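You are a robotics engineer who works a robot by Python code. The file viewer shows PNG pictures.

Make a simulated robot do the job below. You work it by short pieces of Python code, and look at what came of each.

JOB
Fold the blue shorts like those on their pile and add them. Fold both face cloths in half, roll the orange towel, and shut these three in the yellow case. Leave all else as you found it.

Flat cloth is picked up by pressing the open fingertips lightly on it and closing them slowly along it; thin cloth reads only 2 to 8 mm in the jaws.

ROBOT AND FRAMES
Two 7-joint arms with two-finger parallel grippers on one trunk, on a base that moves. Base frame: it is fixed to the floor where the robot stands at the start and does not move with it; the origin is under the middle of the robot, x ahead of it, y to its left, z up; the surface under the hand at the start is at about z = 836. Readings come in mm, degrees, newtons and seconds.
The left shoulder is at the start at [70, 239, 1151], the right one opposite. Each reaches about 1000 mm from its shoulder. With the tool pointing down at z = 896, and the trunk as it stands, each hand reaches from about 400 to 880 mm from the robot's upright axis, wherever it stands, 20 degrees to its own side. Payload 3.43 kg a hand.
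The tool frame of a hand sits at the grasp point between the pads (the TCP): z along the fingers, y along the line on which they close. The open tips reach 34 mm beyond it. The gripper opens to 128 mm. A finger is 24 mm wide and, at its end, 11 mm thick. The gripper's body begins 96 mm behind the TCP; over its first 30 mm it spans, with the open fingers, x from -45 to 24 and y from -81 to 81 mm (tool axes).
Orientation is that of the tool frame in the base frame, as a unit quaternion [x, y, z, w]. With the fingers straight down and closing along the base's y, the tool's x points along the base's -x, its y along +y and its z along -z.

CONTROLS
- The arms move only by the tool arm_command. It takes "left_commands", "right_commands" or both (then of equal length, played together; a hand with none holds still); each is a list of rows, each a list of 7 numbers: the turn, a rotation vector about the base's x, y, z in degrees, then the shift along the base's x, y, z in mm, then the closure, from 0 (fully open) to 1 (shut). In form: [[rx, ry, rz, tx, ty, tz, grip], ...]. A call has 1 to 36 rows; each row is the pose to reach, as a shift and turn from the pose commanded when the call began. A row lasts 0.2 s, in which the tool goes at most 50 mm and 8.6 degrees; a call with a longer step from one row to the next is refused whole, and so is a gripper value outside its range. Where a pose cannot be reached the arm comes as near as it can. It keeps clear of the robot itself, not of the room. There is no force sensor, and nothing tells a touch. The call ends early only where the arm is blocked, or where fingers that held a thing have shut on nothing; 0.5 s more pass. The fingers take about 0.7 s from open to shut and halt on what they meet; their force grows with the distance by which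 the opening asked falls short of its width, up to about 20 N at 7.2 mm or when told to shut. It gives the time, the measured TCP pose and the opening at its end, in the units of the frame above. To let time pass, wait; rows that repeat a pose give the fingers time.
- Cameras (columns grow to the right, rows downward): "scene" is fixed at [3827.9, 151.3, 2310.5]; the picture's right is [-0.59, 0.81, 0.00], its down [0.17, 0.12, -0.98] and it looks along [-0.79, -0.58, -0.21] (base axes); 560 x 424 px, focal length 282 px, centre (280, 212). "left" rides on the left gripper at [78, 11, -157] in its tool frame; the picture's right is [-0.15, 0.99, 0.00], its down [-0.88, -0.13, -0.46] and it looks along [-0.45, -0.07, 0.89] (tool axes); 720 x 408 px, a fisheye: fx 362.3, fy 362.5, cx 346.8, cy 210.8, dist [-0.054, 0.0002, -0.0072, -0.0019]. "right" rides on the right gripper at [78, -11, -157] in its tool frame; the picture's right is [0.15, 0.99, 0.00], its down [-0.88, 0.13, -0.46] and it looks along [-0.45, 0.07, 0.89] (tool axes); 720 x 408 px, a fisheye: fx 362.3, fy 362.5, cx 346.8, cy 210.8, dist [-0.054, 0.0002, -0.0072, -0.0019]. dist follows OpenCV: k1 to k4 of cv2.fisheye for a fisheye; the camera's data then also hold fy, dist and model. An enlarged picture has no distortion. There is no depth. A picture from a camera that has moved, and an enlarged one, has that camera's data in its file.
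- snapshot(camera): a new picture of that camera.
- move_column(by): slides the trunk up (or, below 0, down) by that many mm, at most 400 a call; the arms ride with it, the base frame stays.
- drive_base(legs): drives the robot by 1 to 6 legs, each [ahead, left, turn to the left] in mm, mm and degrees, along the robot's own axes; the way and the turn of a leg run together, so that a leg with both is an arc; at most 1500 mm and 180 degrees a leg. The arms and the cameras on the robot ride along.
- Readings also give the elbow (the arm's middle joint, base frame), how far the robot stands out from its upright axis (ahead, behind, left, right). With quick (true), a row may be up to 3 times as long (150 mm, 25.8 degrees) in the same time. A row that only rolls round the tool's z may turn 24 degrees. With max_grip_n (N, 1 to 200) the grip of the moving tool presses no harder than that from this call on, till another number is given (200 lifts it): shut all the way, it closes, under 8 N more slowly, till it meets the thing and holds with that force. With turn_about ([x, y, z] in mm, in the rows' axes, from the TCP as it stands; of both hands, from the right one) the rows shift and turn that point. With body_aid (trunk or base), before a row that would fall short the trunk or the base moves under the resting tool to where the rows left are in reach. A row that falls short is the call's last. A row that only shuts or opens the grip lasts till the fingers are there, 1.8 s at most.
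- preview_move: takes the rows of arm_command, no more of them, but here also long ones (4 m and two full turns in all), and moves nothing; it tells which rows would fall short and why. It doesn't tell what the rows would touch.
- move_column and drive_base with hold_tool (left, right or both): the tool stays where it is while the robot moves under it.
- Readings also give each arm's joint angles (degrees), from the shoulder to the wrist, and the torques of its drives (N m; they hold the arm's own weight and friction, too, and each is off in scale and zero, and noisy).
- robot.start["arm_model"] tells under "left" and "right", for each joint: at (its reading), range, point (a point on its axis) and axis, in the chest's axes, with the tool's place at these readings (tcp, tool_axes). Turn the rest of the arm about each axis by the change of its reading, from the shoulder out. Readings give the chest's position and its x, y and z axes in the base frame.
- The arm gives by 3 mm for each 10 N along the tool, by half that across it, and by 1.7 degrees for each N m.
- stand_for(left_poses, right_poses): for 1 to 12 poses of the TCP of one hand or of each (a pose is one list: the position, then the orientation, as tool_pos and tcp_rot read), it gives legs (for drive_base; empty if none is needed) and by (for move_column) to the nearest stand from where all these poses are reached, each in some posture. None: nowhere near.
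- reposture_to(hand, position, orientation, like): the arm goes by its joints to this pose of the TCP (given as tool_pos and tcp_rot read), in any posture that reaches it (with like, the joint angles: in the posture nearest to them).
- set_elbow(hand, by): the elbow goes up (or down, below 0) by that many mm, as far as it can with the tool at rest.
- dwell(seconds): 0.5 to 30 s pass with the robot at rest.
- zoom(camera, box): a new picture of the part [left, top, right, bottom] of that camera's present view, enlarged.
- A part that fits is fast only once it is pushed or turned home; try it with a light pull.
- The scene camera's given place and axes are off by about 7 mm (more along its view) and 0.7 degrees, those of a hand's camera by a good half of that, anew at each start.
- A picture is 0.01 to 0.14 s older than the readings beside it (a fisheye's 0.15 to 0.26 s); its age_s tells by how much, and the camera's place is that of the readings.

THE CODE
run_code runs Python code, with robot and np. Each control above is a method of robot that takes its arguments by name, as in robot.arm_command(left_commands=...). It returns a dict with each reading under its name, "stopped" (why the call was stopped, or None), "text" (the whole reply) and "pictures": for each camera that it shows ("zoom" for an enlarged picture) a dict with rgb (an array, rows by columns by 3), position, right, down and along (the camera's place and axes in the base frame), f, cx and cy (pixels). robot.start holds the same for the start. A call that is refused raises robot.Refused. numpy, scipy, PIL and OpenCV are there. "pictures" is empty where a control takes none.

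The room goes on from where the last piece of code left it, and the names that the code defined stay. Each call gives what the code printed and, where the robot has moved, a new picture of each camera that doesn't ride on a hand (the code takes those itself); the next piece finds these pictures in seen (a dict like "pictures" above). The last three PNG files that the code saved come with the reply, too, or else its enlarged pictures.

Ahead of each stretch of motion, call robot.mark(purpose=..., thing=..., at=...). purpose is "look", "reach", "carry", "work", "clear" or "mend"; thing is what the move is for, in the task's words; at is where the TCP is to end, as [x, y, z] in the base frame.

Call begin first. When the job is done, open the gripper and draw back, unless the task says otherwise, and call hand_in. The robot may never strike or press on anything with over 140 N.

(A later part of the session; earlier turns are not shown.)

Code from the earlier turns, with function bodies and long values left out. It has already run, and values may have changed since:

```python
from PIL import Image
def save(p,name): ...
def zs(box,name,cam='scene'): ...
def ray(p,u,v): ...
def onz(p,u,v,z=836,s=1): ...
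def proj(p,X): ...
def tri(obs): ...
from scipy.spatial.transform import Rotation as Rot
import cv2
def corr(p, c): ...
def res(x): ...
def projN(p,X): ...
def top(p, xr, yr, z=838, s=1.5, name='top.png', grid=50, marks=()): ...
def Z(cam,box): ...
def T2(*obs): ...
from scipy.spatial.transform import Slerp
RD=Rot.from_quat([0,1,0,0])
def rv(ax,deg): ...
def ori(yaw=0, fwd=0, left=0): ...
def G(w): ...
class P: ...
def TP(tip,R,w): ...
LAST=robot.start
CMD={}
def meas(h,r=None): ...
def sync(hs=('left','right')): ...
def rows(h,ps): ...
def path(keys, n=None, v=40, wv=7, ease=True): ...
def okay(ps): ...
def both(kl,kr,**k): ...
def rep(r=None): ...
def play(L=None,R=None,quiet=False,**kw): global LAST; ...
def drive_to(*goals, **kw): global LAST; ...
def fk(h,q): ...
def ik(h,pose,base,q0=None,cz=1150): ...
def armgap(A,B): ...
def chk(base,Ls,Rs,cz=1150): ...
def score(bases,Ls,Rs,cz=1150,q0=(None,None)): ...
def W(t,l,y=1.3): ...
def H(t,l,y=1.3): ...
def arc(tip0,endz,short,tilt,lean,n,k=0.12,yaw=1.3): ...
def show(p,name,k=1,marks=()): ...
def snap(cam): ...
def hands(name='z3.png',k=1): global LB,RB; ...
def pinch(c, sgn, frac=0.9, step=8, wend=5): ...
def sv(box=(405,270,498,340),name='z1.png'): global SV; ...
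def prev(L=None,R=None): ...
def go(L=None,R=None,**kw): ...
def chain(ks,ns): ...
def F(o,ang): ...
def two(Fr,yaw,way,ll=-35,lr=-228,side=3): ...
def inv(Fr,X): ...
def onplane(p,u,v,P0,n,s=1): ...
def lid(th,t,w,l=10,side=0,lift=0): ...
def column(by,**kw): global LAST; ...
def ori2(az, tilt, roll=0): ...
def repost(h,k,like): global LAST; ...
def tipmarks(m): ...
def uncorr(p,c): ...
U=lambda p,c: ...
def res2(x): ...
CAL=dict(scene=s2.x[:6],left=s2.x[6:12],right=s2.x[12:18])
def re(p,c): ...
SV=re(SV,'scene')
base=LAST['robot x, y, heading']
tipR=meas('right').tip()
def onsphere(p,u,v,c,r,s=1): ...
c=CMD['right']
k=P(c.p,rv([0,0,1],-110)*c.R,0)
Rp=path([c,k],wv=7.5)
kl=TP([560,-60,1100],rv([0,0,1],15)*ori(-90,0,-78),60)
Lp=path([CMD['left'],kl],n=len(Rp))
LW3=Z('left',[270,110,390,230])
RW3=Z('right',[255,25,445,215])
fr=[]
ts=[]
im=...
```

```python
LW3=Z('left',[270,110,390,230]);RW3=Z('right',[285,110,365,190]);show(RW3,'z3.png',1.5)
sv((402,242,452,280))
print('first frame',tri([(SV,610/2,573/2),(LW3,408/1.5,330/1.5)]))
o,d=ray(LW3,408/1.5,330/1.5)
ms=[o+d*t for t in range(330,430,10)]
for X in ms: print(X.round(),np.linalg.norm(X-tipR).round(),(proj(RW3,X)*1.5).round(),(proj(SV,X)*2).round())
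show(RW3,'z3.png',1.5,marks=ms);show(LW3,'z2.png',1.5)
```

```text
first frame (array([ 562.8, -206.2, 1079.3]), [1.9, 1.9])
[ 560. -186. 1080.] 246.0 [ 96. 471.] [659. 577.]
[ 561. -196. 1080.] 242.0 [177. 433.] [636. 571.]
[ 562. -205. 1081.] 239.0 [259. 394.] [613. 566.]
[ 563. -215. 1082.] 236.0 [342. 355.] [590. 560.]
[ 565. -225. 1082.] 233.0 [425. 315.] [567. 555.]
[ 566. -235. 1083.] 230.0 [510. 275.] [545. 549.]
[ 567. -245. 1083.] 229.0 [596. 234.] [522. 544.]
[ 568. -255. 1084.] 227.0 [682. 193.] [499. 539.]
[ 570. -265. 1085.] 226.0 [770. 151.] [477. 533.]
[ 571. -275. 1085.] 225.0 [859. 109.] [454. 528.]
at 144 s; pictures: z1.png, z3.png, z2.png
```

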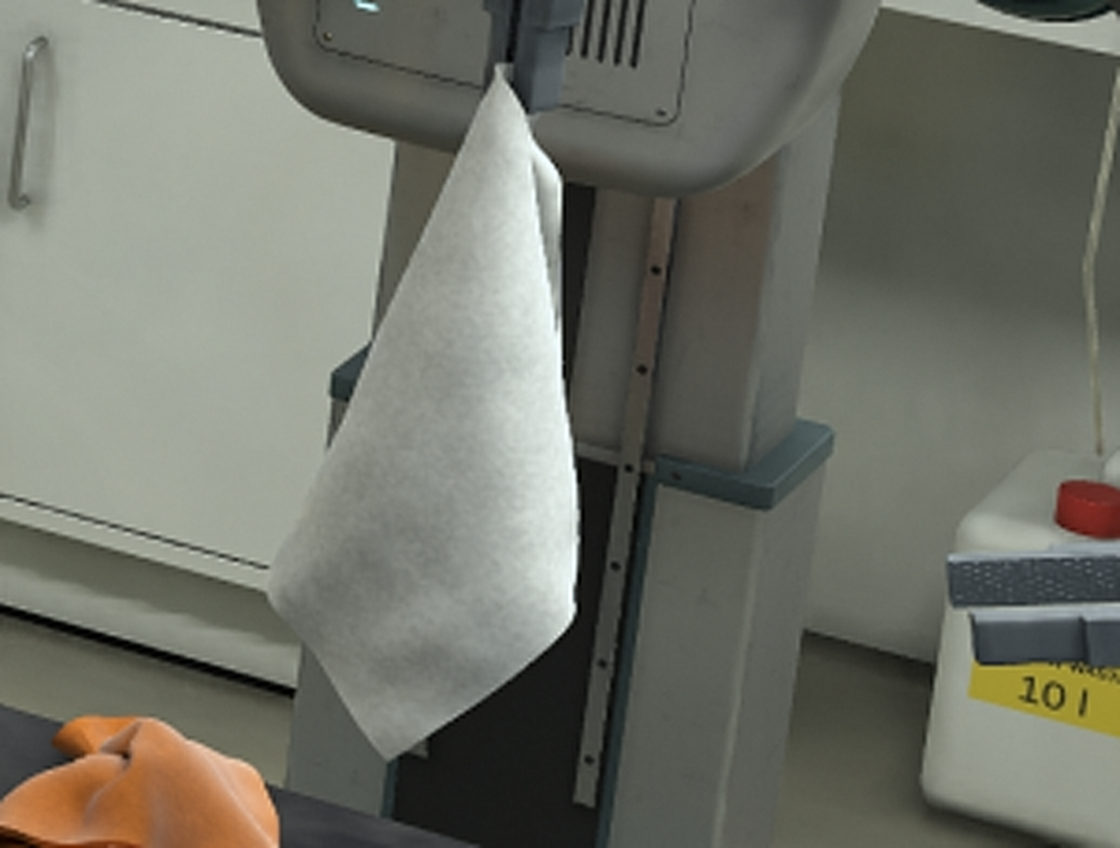

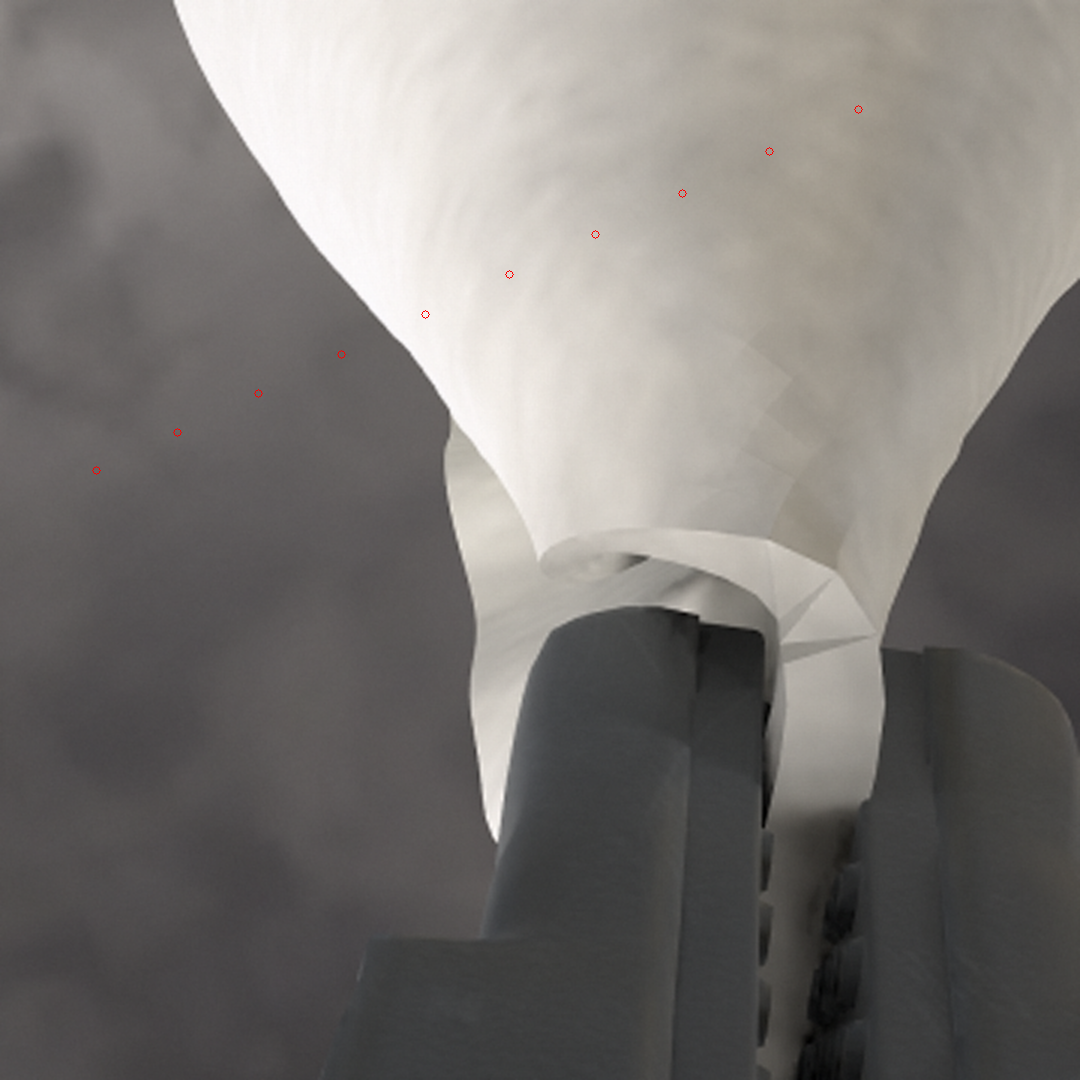

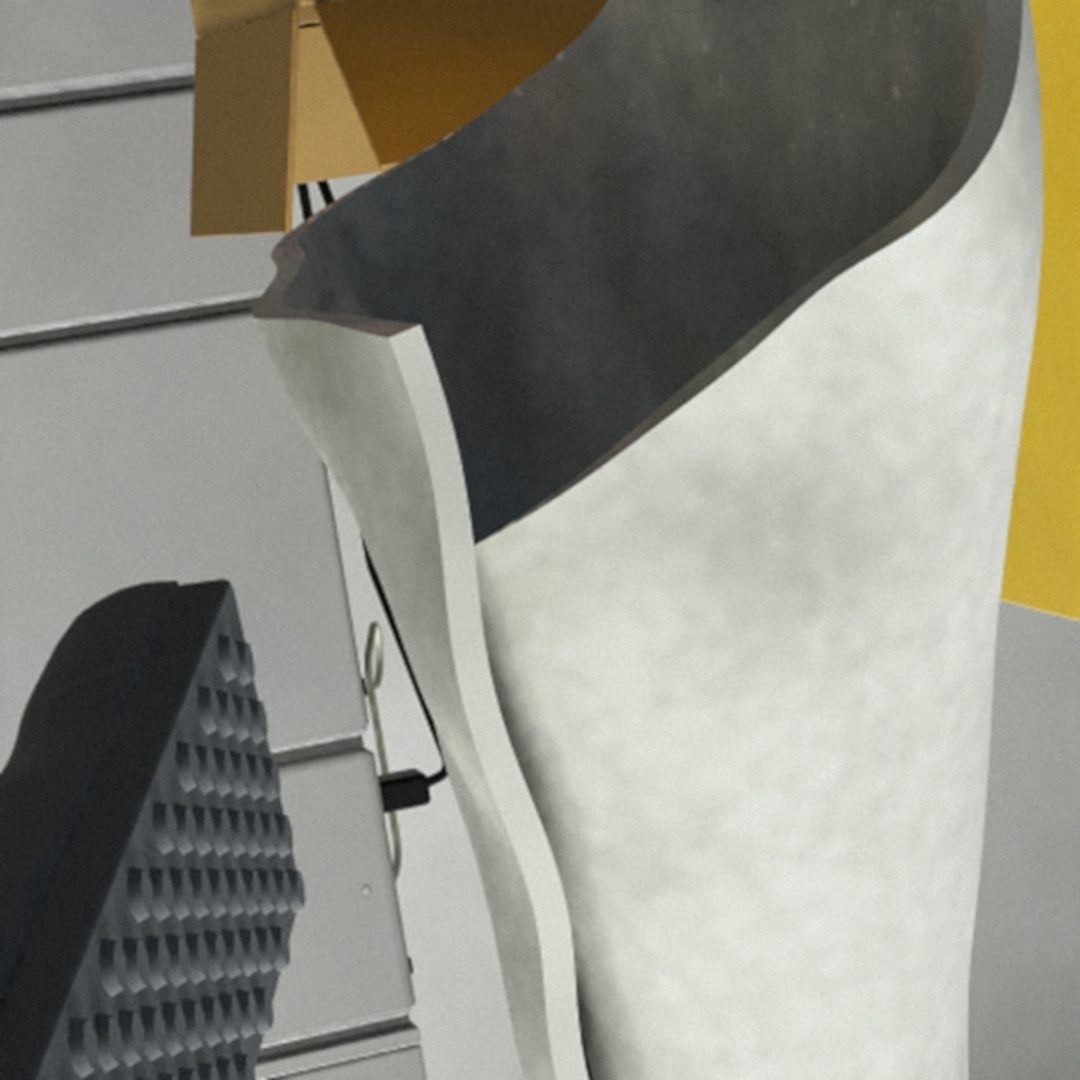

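```python
oG=rv([0,0,1],6)*ori(-90,0,-84)
gD=TP([561,-256,1089],oG,30)
def oRf(az,t,l,tw=0): return rv([0,0,1],az)*rv([0,1,0],-t)*rv([1,0,0],l)*rv([0,0,1],90+tw)*RD
def oLf(az,t,l,tw=0): return rv([0,0,1],az)*rv([0,1,0],-t)*rv([1,0,0],l)*rv([0,0,1],-90+tw)*RD
for az,l in ((-7,45),(-7,60),(5,50)):
    print(az,l)
    Fc=F((570,-110),az)
    chk(base,[gD,TP(Fc(0,105,1120),oLf(az,0,-10),0),TP(Fc(120,105,960),oLf(az,10,-10),0),TP(Fc(0,105,850),oLf(az,45,-10),0)],
     [CMD['right'],TP(Fc(0,-105,1120),oRf(az,0,l),0),TP(Fc(120,-105,960),oRf(az,10,l),0),TP(Fc(0,-105,850),oRf(az,20,l),0)],1345)
```

```text
-7 45
L 0 [15, 57, -31, 116, 132, -39, -77] R 0 [126, -3, -104, 79, -51, 84, 94] gap 473
L 0 [57, 67, -41, 115, 94, -105, -45] R 0 [118, 6, -131, 111, -21, 4, 128] gap 404
L 0 [47, 58, -48, 98, 73, -83, -59] R 0 [96, 4, -133, 87, -32, 4, 115] gap 404
L 0 [-22, 51, -5, 122, 29, -43, -59] R 0 [88, -4, -146, 102, -23, -32, 100] gap 411
-7 60
L 0 [15, 57, -31, 116, 132, -39, -77] R 0 [126, -3, -104, 79, -51, 84, 94] gap 473
L 0 [57, 67, -41, 115, 94, -105, -45] R 0 [103, 17, -122, 113, -26, -1, 118] gap 446
L 0 [47, 58, -48, 98, 73, -83, -59] R 0 [77, 16, -111, 84, -35, 12, 97] gap 446
L 0 [-22, 51, -5, 122, 29, -43, -59] R 0 [67, 16, -121, 96, -41, -13, 86] gap 451
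5 50
L 0 [15, 57, -31, 116, 132, -39, -77] R 0 [126, -3, -104, 79, -51, 84, 94] gap 473
L 0 [53, 70, -38, 121, 94, -102, -31] R 0 [103, 14, -116, 100, -37, 24, 124] gap 418
L 0 [43, 62, -46, 104, 71, -81, -46] R 0 [80, 7, -110, 69, -41, 30, 100] gap 418
L 0 [-23, 51, -11, 128, 8, -51, -34] R 0 [59, 17, -100, 90, -106, 21, 137] gap 425
at 144 s; pictures: none, as the robot has not moved
```

```python
for b,az,l in (((55,-160,-7),-7,35),((60,-110,-7),-7,35),((60,-110,0),0,40)):
    print(b,az,l)
    Fc=F((640,-60),az)
    chk(b,[TP(Fc(0,105,1120),oLf(az,0,-10),0),TP(Fc(120,105,960),oLf(az,10,-10),0),TP(Fc(0,105,850),oLf(az,35,-10),0)],
     [TP(Fc(0,-105,1120),oRf(az,0,l),0),TP(Fc(120,-105,960),oRf(az,10,l),0),TP(Fc(0,-105,850),oRf(az,25,l),0)],1345)
```

```text
(55, -160, -7) -7 35
L 0 [-43, 146, 22, 109, 135, -44, -59] R 0 [120, 17, -133, 106, -36, 22, 135] gap 372
L 28 [-65, 146, 27, 96, 116, -27, -53] R 0 [98, 12, -134, 83, -43, 17, 122] gap 388
L 85 [-65, 146, 5, 124, 163, 32, -111] R 0 [91, 8, -146, 106, -10, -30, 79] gap 423
(60, -110, -7) -7 35
L 0 [-48, 146, 32, 110, 127, -47, -47] R 0 [119, 24, -133, 109, -40, 25, 134] gap 372
L 49 [-65, 146, 31, 100, 107, -28, -42] R 0 [97, 19, -132, 86, -47, 19, 120] gap 406
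L 103 [-65, 146, 12, 126, -3, -32, 58] R 0 [91, 16, -146, 108, -14, -28, 77] gap 438
(60, -110, 0) 0 40
L 0 [66, 33, -49, 108, 82, -112, -24] R 0 [113, 38, -127, 108, -44, 33, 128] gap 388
L 0 [58, 30, -58, 89, 62, -89, -43] R 0 [90, 31, -120, 83, -47, 28, 108] gap 388
L 0 [29, 40, -60, 119, 18, -72, -26] R 0 [89, 28, -145, 106, -38, -19, 89] gap 390
at 144 s; pictures: none, as the robot has not moved
```

```python
def chk(base,Ls,Rs,cz=1150,ql=None,qr=None):
    ql=ql or LAST['left_joint angles'];qr=qr or LAST['right_joint angles']
    for a,b in zip(Ls,Rs):
        s=''
        if a: ql,el,A=ik('left',a,base,ql,cz);s+=f'L {el:.0f} {ql.round().astype(int).tolist()} '
        if b: qr,er,B=ik('right',b,base,qr,cz);s+=f'R {er:.0f} {qr.round().astype(int).tolist()} '
        if a and b:s+=f'gap {armgap(A,B):.0f}'
        print(s)
for b,az,l in (((55,-160,-7),-7,35),((55,-160,-7),-7,45)):
    Fc=F((640,-60),az)
    chk(b,[TP(Fc(0,105,1090),oLf(az,0,-10),0),TP(Fc(120,105,960),oLf(az,10,-10),0),TP(Fc(0,105,850),oLf(az,35,-10),0)],
     [TP(Fc(0,-105,1090),oRf(az,0,l),0),TP(Fc(120,-105,960),oRf(az,10,l),0),TP(Fc(0,-105,850),oRf(az,25,l),0)],1165,[95,50,-90,100,90,-90,-20],[100,20,-90,100,-80,60,130])
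zt=oG.apply([0,0,1])
pre=gD.sh(-zt*48)
robot.mark(purpose='reach',thing='white face cloth',at=gD.p.tolist())
go(path([CMD['left'],pre],v=32),None)
LW3=Z('left',[270,110,420,260]);show(LW3,'z2.png',1.5,marks=[[565,-230,1083]]);sv((402,242,452,280))
```

```text
L 0 [104, 52, -80, 102, 110, -100, -35] R 0 [106, 27, -89, 102, -65, 61, 164] gap 372
L 0 [92, 48, -85, 93, 92, -82, -46] R 0 [94, 23, -95, 89, -77, 51, 149] gap 372
L 0 [70, 67, -86, 135, 44, -64, -17] R 0 [62, 29, -76, 121, -131, 65, 171] gap 374
L 0 [104, 52, -80, 102, 110, -100, -35] R 0 [100, 32, -87, 105, -65, 53, 161] gap 404
L 0 [92, 48, -85, 93, 92, -82, -46] R 0 [88, 27, -90, 90, -73, 46, 141] gap 404
L 0 [70, 67, -86, 135, 44, -64, -17] R 0 [64, 34, -82, 119, -128, 46, 168] gap 405
t 145.3 stopped None base [33.5, -328.0, -7.7]
  left tip [ 556.6 -208.1 1093.1] err [ 0.5  0.4 -0.9] 0.1 w 29.4 q [8, 60, -21, 115, 136, -45, -80] elb [249.0, 253.0, 1125.0]
  right tip [ 579.9 -269.2 1309.9] err [ 0.   0.8 -0.1] 0.3 w 2.9 q [127, -2, -104, 80, -51, 84, 94] elb [421.0, -573.0, 1595.0]
at 146 s; pictures: scene, z2.png, z1.png
```

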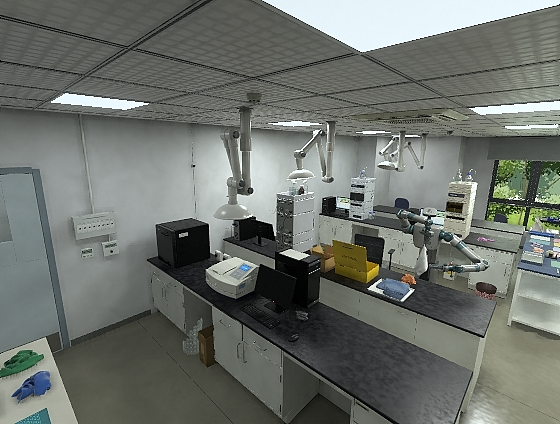

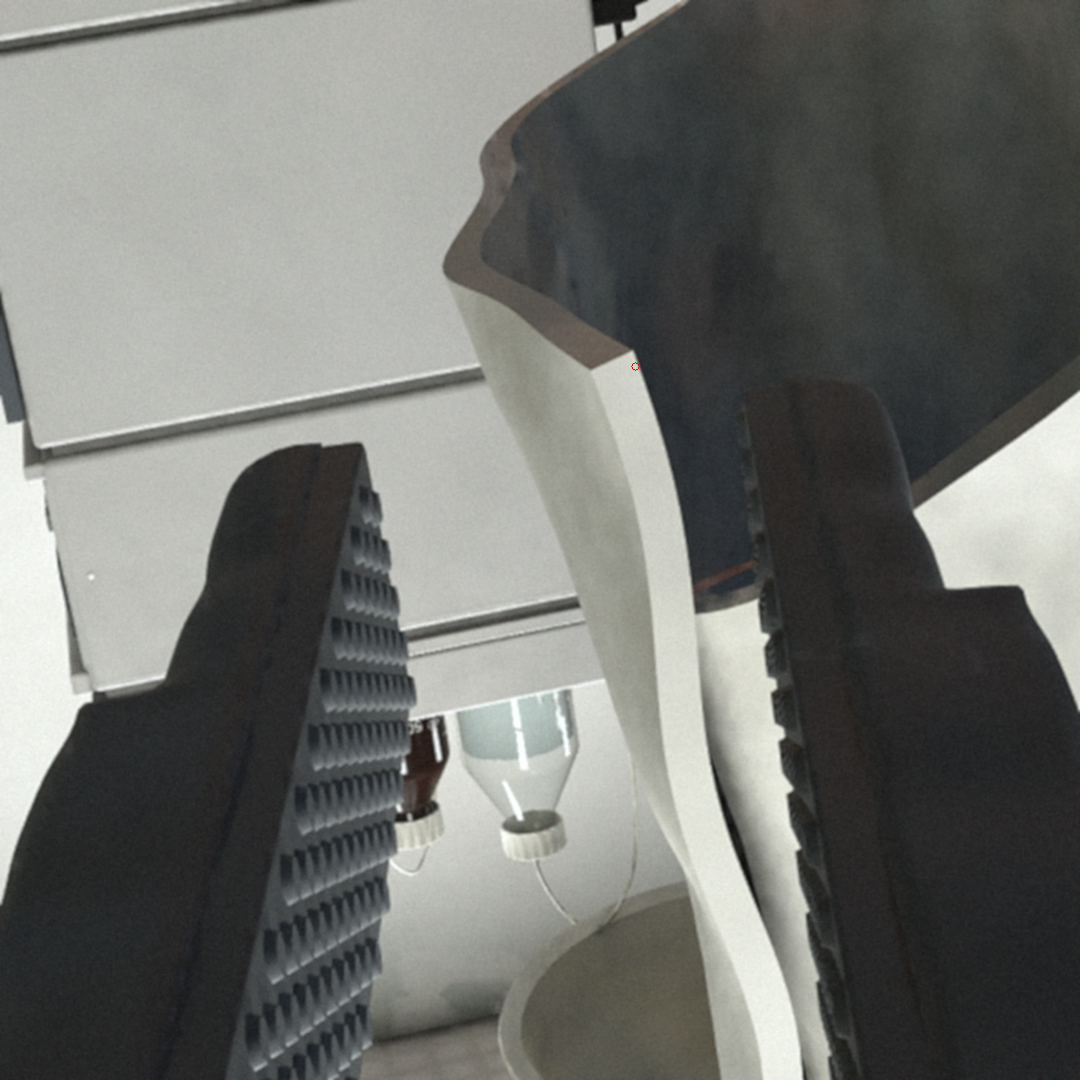

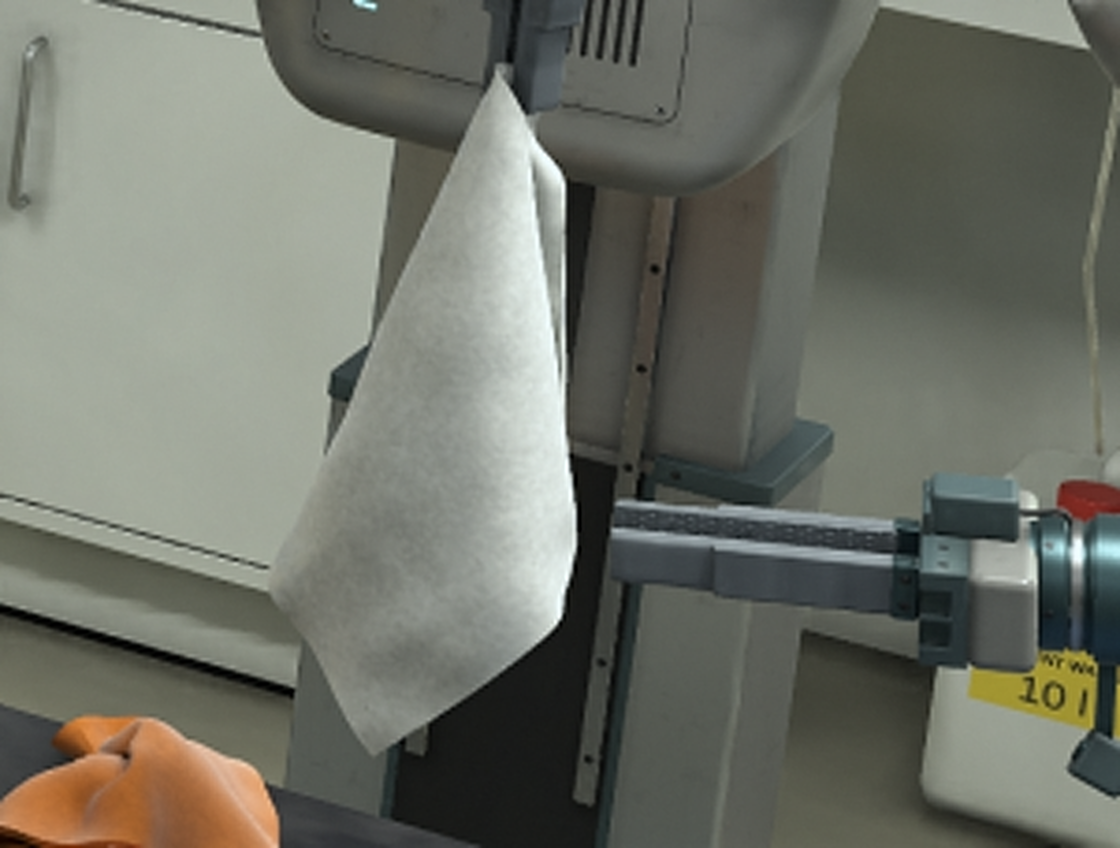

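```python
g=gD.sh((-2,1,0))
go(path([CMD['left'],g],v=20)+[g.sh(w=16),g.sh(w=0)],None)
LW3=Z('left',[270,110,420,260]);show(LW3,'z2.png',1.2);sv((402,242,452,280))
```

```text
t 148.7 stopped None base [33.5, -328.0, -7.7]
  left tip [ 559.6 -254.7 1088.3] err [ 0.6  0.3 -0.8] 0.2 w 0.0 q [14, 56, -28, 117, 129, -40, -74] elb [272.0, 231.0, 1104.0]
  right tip [ 580.1 -269.5 1309.8] err [ 0.2  0.5 -0.2] 0.3 w 2.9 q [127, -2, -104, 80, -51, 84, 94] elb [421.0, -572.0, 1595.0]
at 150 s; pictures: scene, z2.png, z1.png
```

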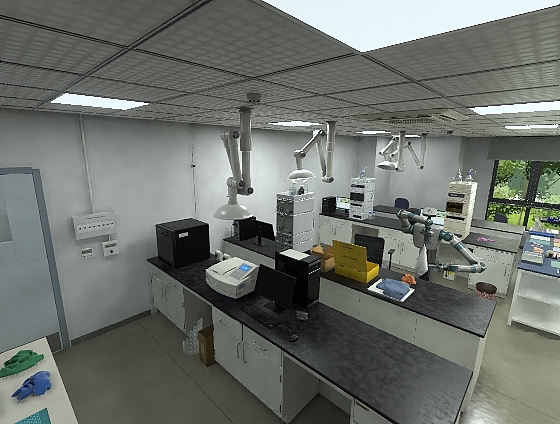

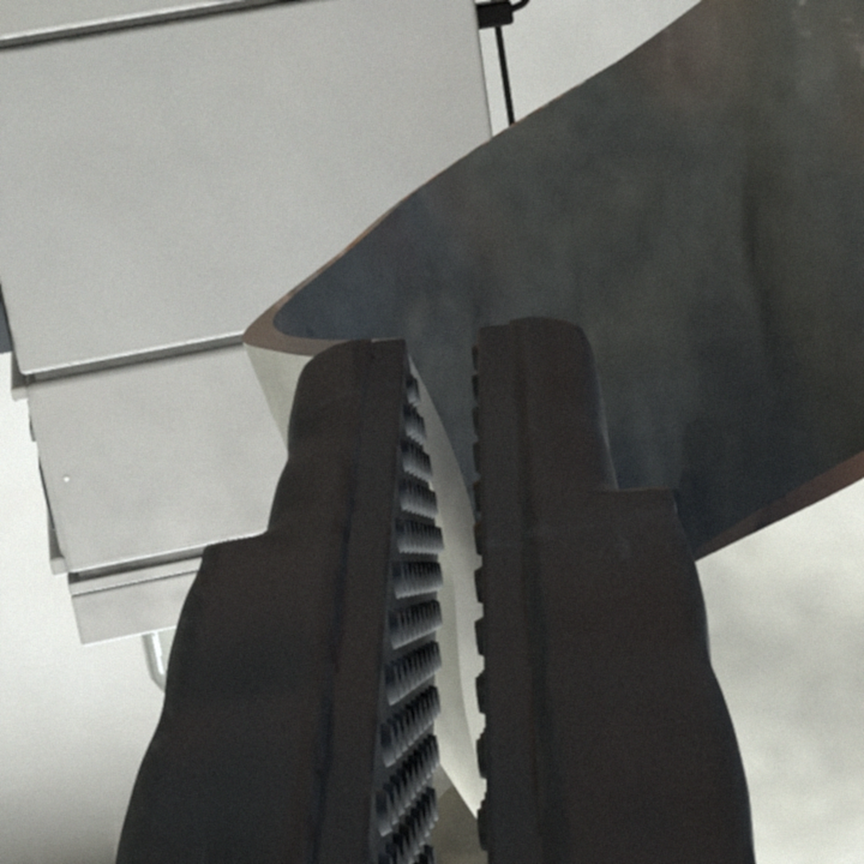

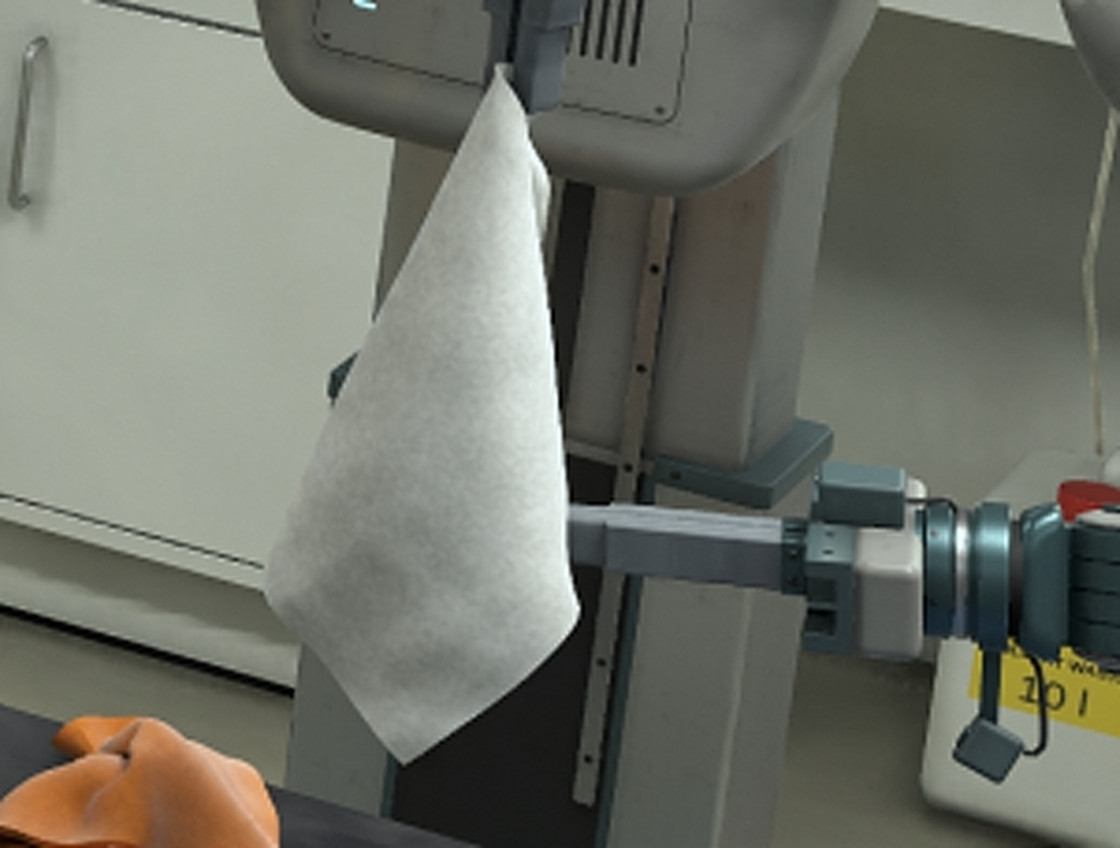

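```python
oG=rv([0,0,1],-22)*ori(-90,0,-84);zt=oG.apply([0,0,1]);yt=oG.apply([0,1,0])
D0=np.array([564,-230,1083])
pre=TP(D0+[0,0,6]-zt*25-yt*8,oG,46)
robot.mark(purpose='mend',thing='white face cloth',at=pre.p.tolist())
c=CMD['left']
go(path([c,c.sh(-c.R.apply([0,0,1])*30,w=24),pre],v=25,wv=6),None)
LAST=robot.dwell(seconds=1.5)
LW3=Z('left',[270,110,420,260]);show(LW3,'z2.png',1.5,marks=[D0]);sv((402,242,452,280))
```

```text
t 151.6 stopped None base [33.4, -328.0, -7.7]
  left tip [ 566.4 -203.6 1091.5] err [ 0.4  0.4 -0.4] 0.4 w 46.1 q [31, 48, -31, 91, 138, -84, -83] elb [354.0, 183.0, 1102.0]
  right tip [ 579.8 -269.3 1310. ] err [-0.1  0.7  0. ] 0.3 w 2.9 q [127, -2, -104, 80, -51, 84, 94] elb [421.0, -573.0, 1595.0]
at 154 s; pictures: scene, z2.png, z1.png
```

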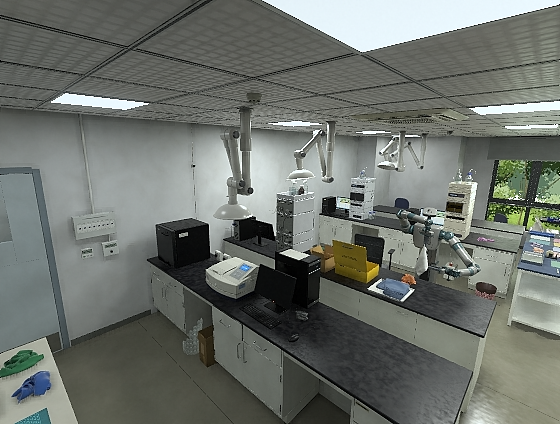

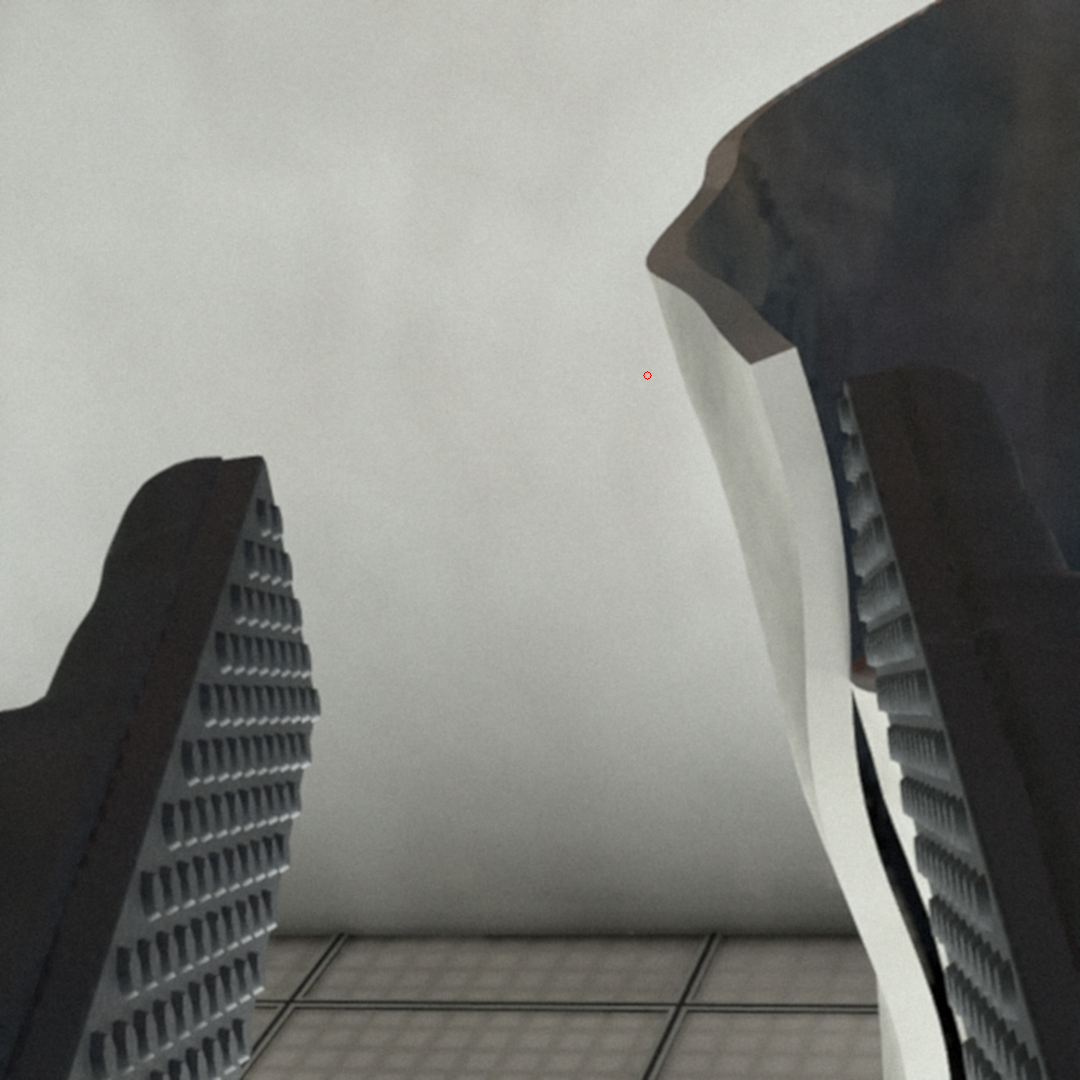

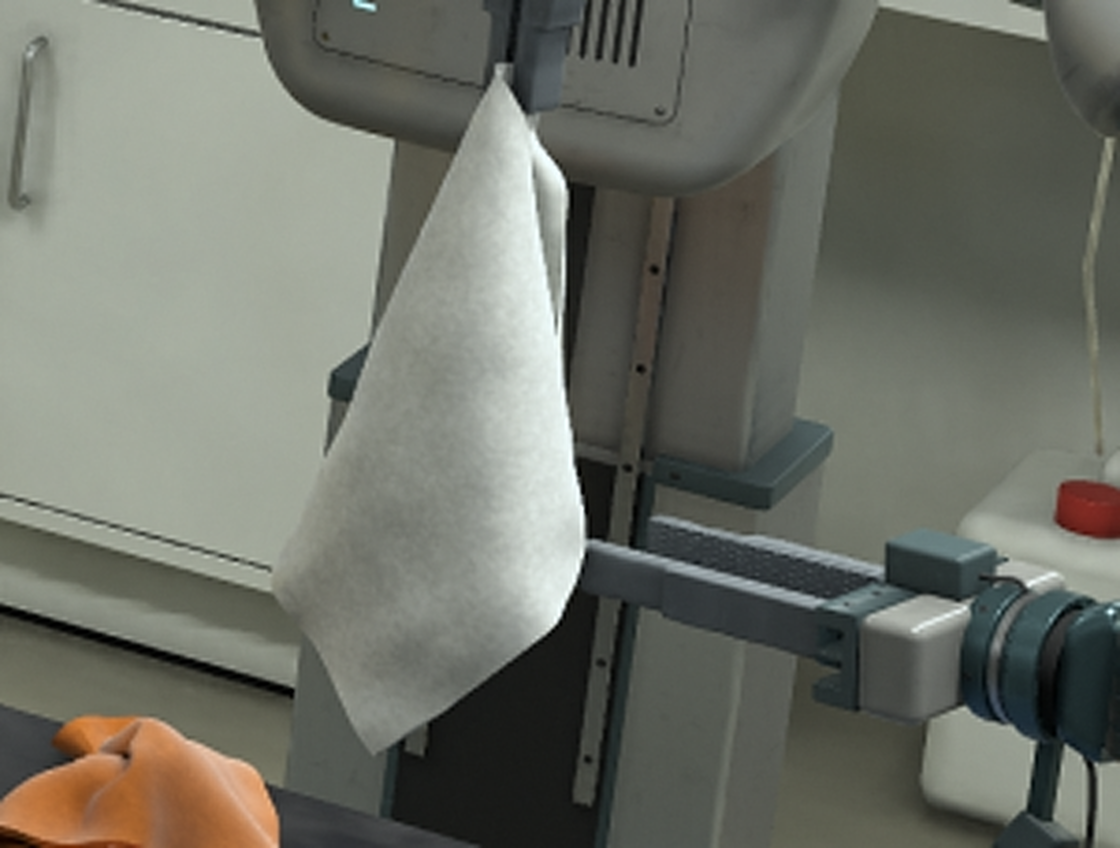

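```python
def tri_rays(rs):
    A=np.zeros((3,3));b=np.zeros(3)
    for o_,d_ in rs: M=np.eye(3)-np.outer(d_,d_);A+=M;b+=M@o_
    X=np.linalg.solve(A,b);return X.round(1),[round(float(np.linalg.norm((np.eye(3)-np.outer(d_,d_))@(X-o_))),1) for o_,d_ in rs]
r1=(o,d);D1,e=tri_rays([r1,ray(LW3,773/1.5,355/1.5)]);print(D1,e)
m=meas('left');print('in tool',m.R.inv().apply(D1-m.tip()).round(1))
LW3=Z('left',[270,110,420,260]);show(LW3,'z2.png',1,marks=[D1])
```

```text
[ 568.3 -250.8 1085.3] [1.6, 1.6]
in tool [ 1.7 18.9 43.5]
at 156 s; pictures: z2.png
```

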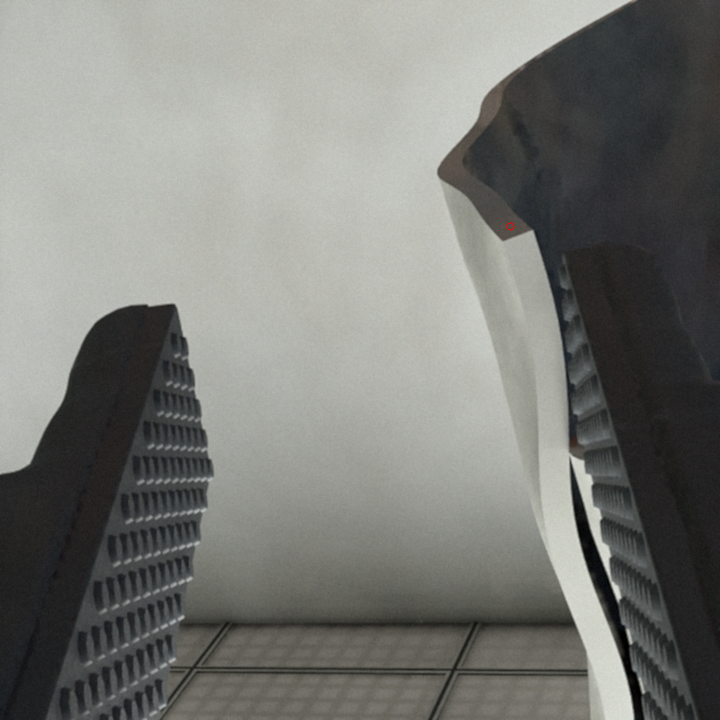

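```python
oG=rv([0,0,1],-17)*ori(-90,0,-86);zt=oG.apply([0,0,1]);yt=oG.apply([0,1,0])
g=TP(D1+[0,0,4]+zt*28-yt*10,oG,40)
go(path([CMD['left'],g.sh(-zt*40),g],v=18),None)
LW3=Z('left',[270,110,420,260]);show(LW3,'z2.png',1.2);sv((402,242,452,280))
```

```text
t 158.9 stopped None base [33.5, -328.0, -7.7]
  left tip [ 551.  -274.2 1086.8] err [ 0.4  0.4 -0.5] 0.1 w 41.0 q [28, 46, -33, 100, 135, -70, -80] elb [346.0, 170.0, 1080.0]
  right tip [ 580.  -269.5 1309.7] err [ 0.1  0.5 -0.3] 0.3 w 2.9 q [127, -2, -104, 79, -51, 84, 94] elb [421.0, -572.0, 1595.0]
at 160 s; pictures: scene, z2.png, z1.png
```

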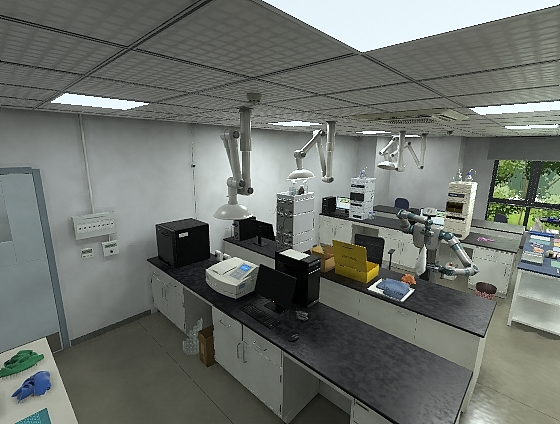

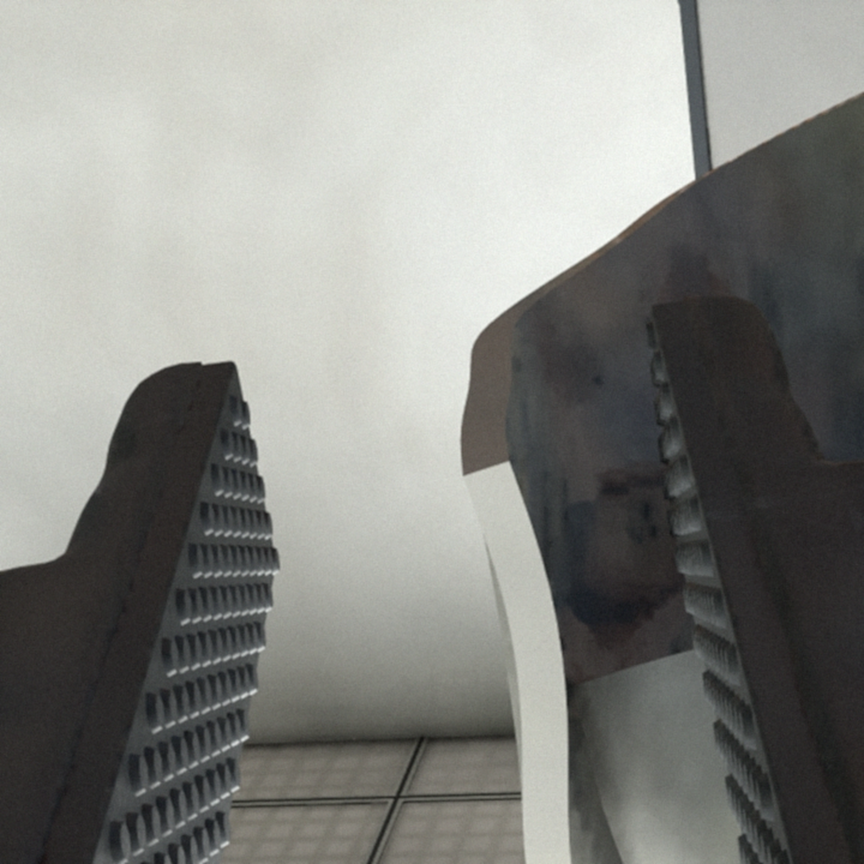

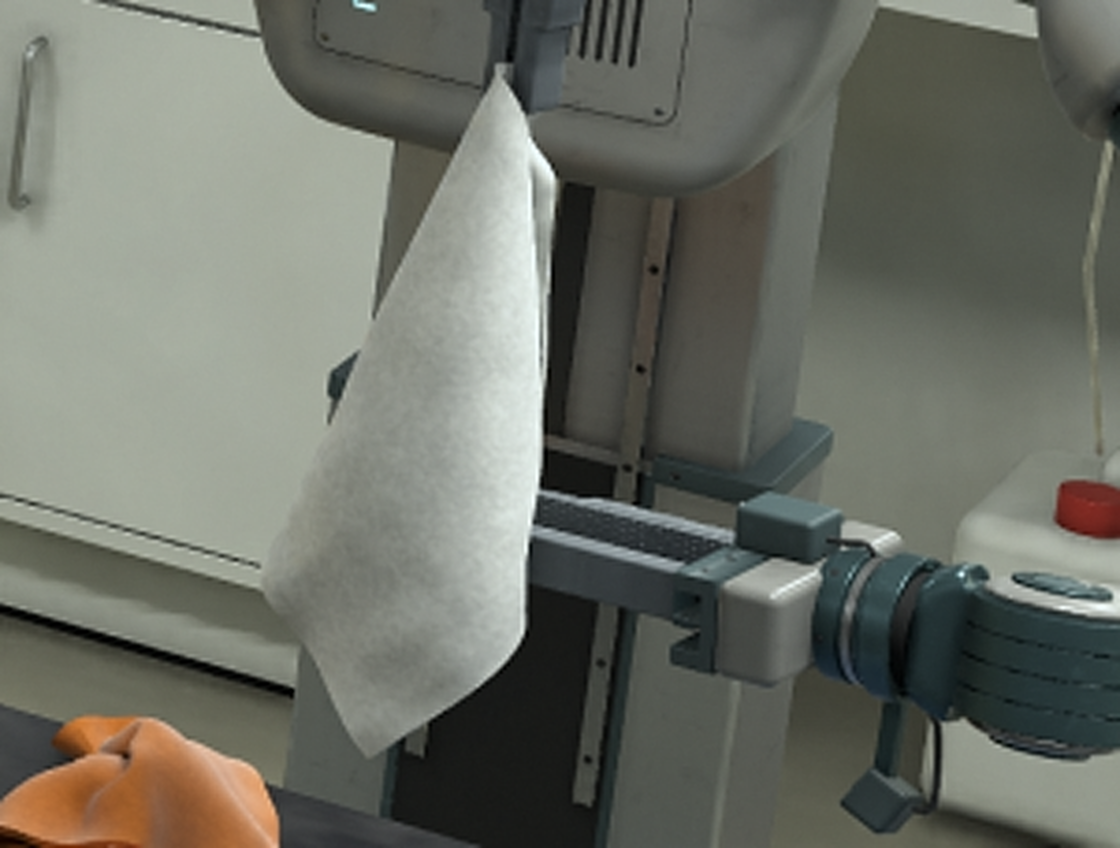

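```python
g2=g.sh(zt*5+yt*3+[0,0,-1])
play([g2.sh(w=30),g2.sh(w=18),g2.sh(w=0)],None)
LW3=Z('left',[270,110,420,260]);show(LW3,'z2.png',1.2);sv((402,242,452,280))
```

```text
t 161.2 stopped None base [33.5, -328.0, -7.7]
  left tip [ 552.8 -279.8 1085.1] err [ 0.8  0.4 -0.9] 0.2 w 3.2 q [28, 45, -34, 100, 134, -70, -79] elb [348.0, 165.0, 1078.0]
  right tip [ 580.1 -269.5 1309.8] err [ 0.2  0.5 -0.2] 0.3 w 2.9 q [127, -2, -104, 79, -51, 84, 94] elb [421.0, -572.0, 1595.0]
at 162 s; pictures: scene, z2.png, z1.png
```

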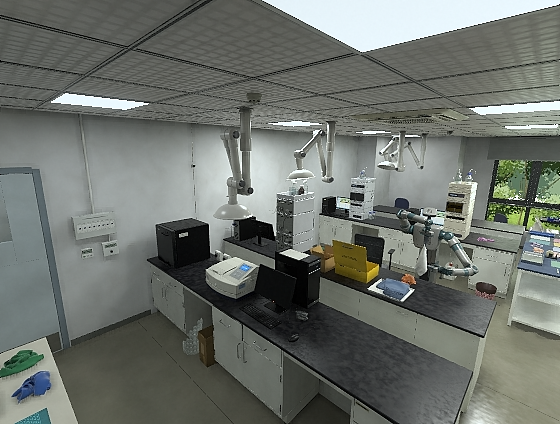

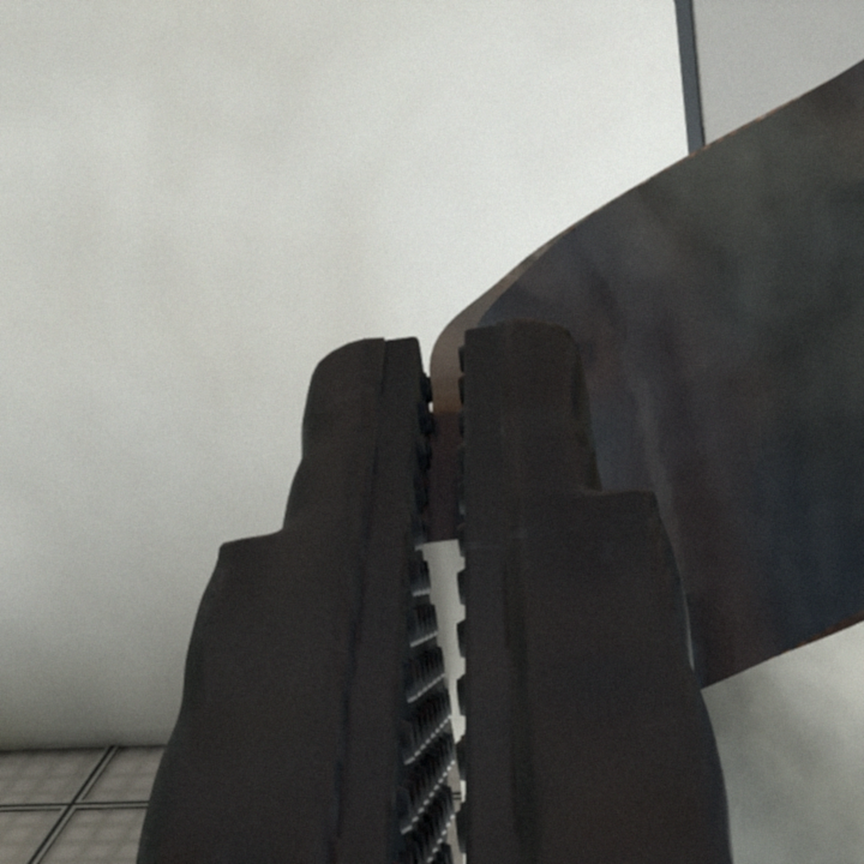

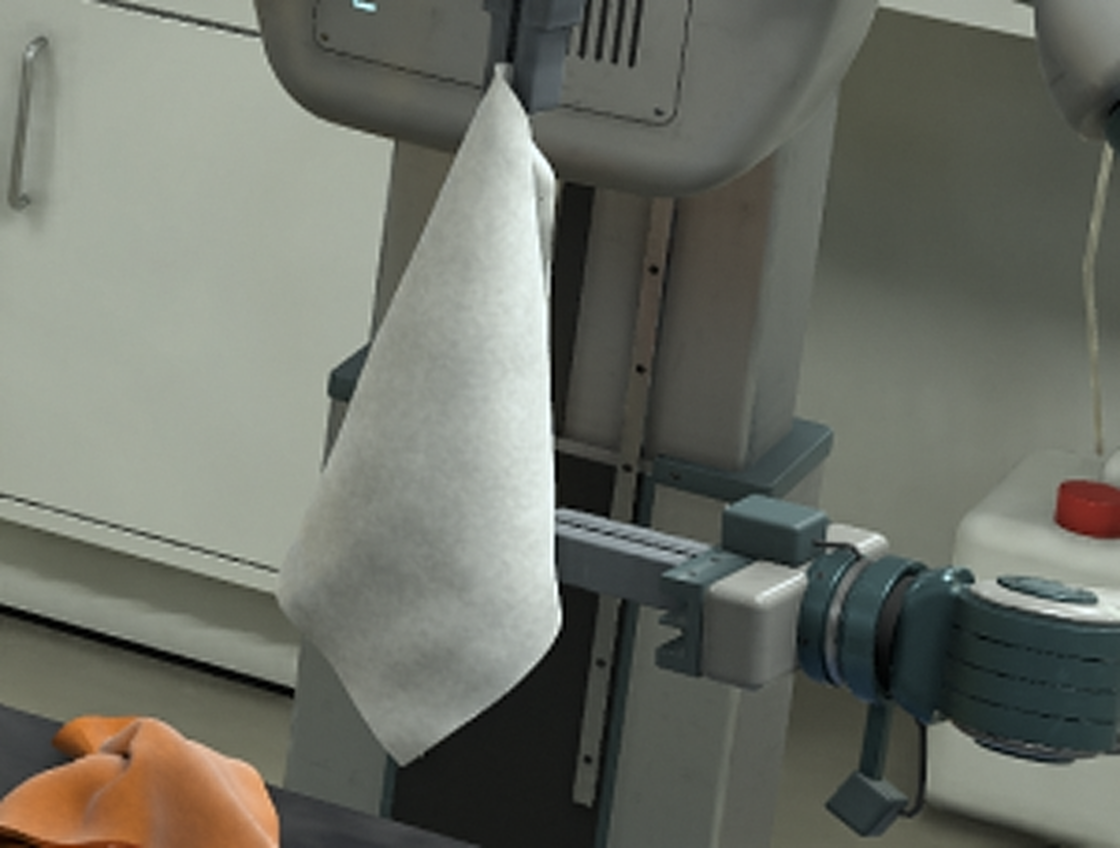

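```python
def swing(Lend,Rend,n,dip=14):
    l0,r0=CMD['left'],CMD['right'];v0=l0.tip()-r0.tip();v1=Lend.tip()-Rend.tip()
    sl=Slerp([0,1],Rot.concatenate([l0.R,Lend.R]));sr=Slerp([0,1],Rot.concatenate([r0.R,Rend.R]))
    ax=np.cross(v0,v1);ang=np.degrees(np.arccos(v0@v1/np.linalg.norm(v0)/np.linalg.norm(v1)));L=[];R=[]
    for i in range(1,n+1):
        u=i/n;u=0.55*u+0.45*(0.5-0.5*np.cos(np.pi*u))
        rt=r0.tip()*(1-u)+Rend.tip()*u;rr=np.linalg.norm(v0)*(1-u)+np.linalg.norm(v1)*u-dip*np.sin(np.pi*u)
        L.append(TP(rt+rv(ax,ang*u).apply(v0/np.linalg.norm(v0))*rr,sl(u),0));R.append(TP(rt,sr(u),0))
    assert okay([l0]+L) and okay([r0]+R)
    return L,R
Fc=F((610,-135),-7)
Le=TP(Fc(0,110,1250),oLf(-7,0,-8),0);Re=TP(Fc(0,-110,1250),oRf(-7,0,40),0)
Lp,Rp=swing(Le,Re,18)
robot.mark(purpose='work',thing='white face cloth',at=Le.p.tolist())
go(Lp,Rp);hands();sv((400,235,470,288))
```

```text
t 166.4 stopped None base [33.4, -328.0, -7.7]
  left tip [ 624.2  -25.6 1249.4] err [ 0.7  0.2 -0.6] 0.1 w 3.2 q [92, 61, -63, 104, 104, -111, -42] elb [417.0, 228.0, 1362.0]
  right tip [ 596.9 -243.2 1249.6] err [ 0.4  0.9 -0.4] 0.2 w 2.9 q [122, 15, -115, 103, -43, 33, 152] elb [420.0, -705.0, 1555.0]
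at 167 s; pictures: scene, z3.png, z1.png
```

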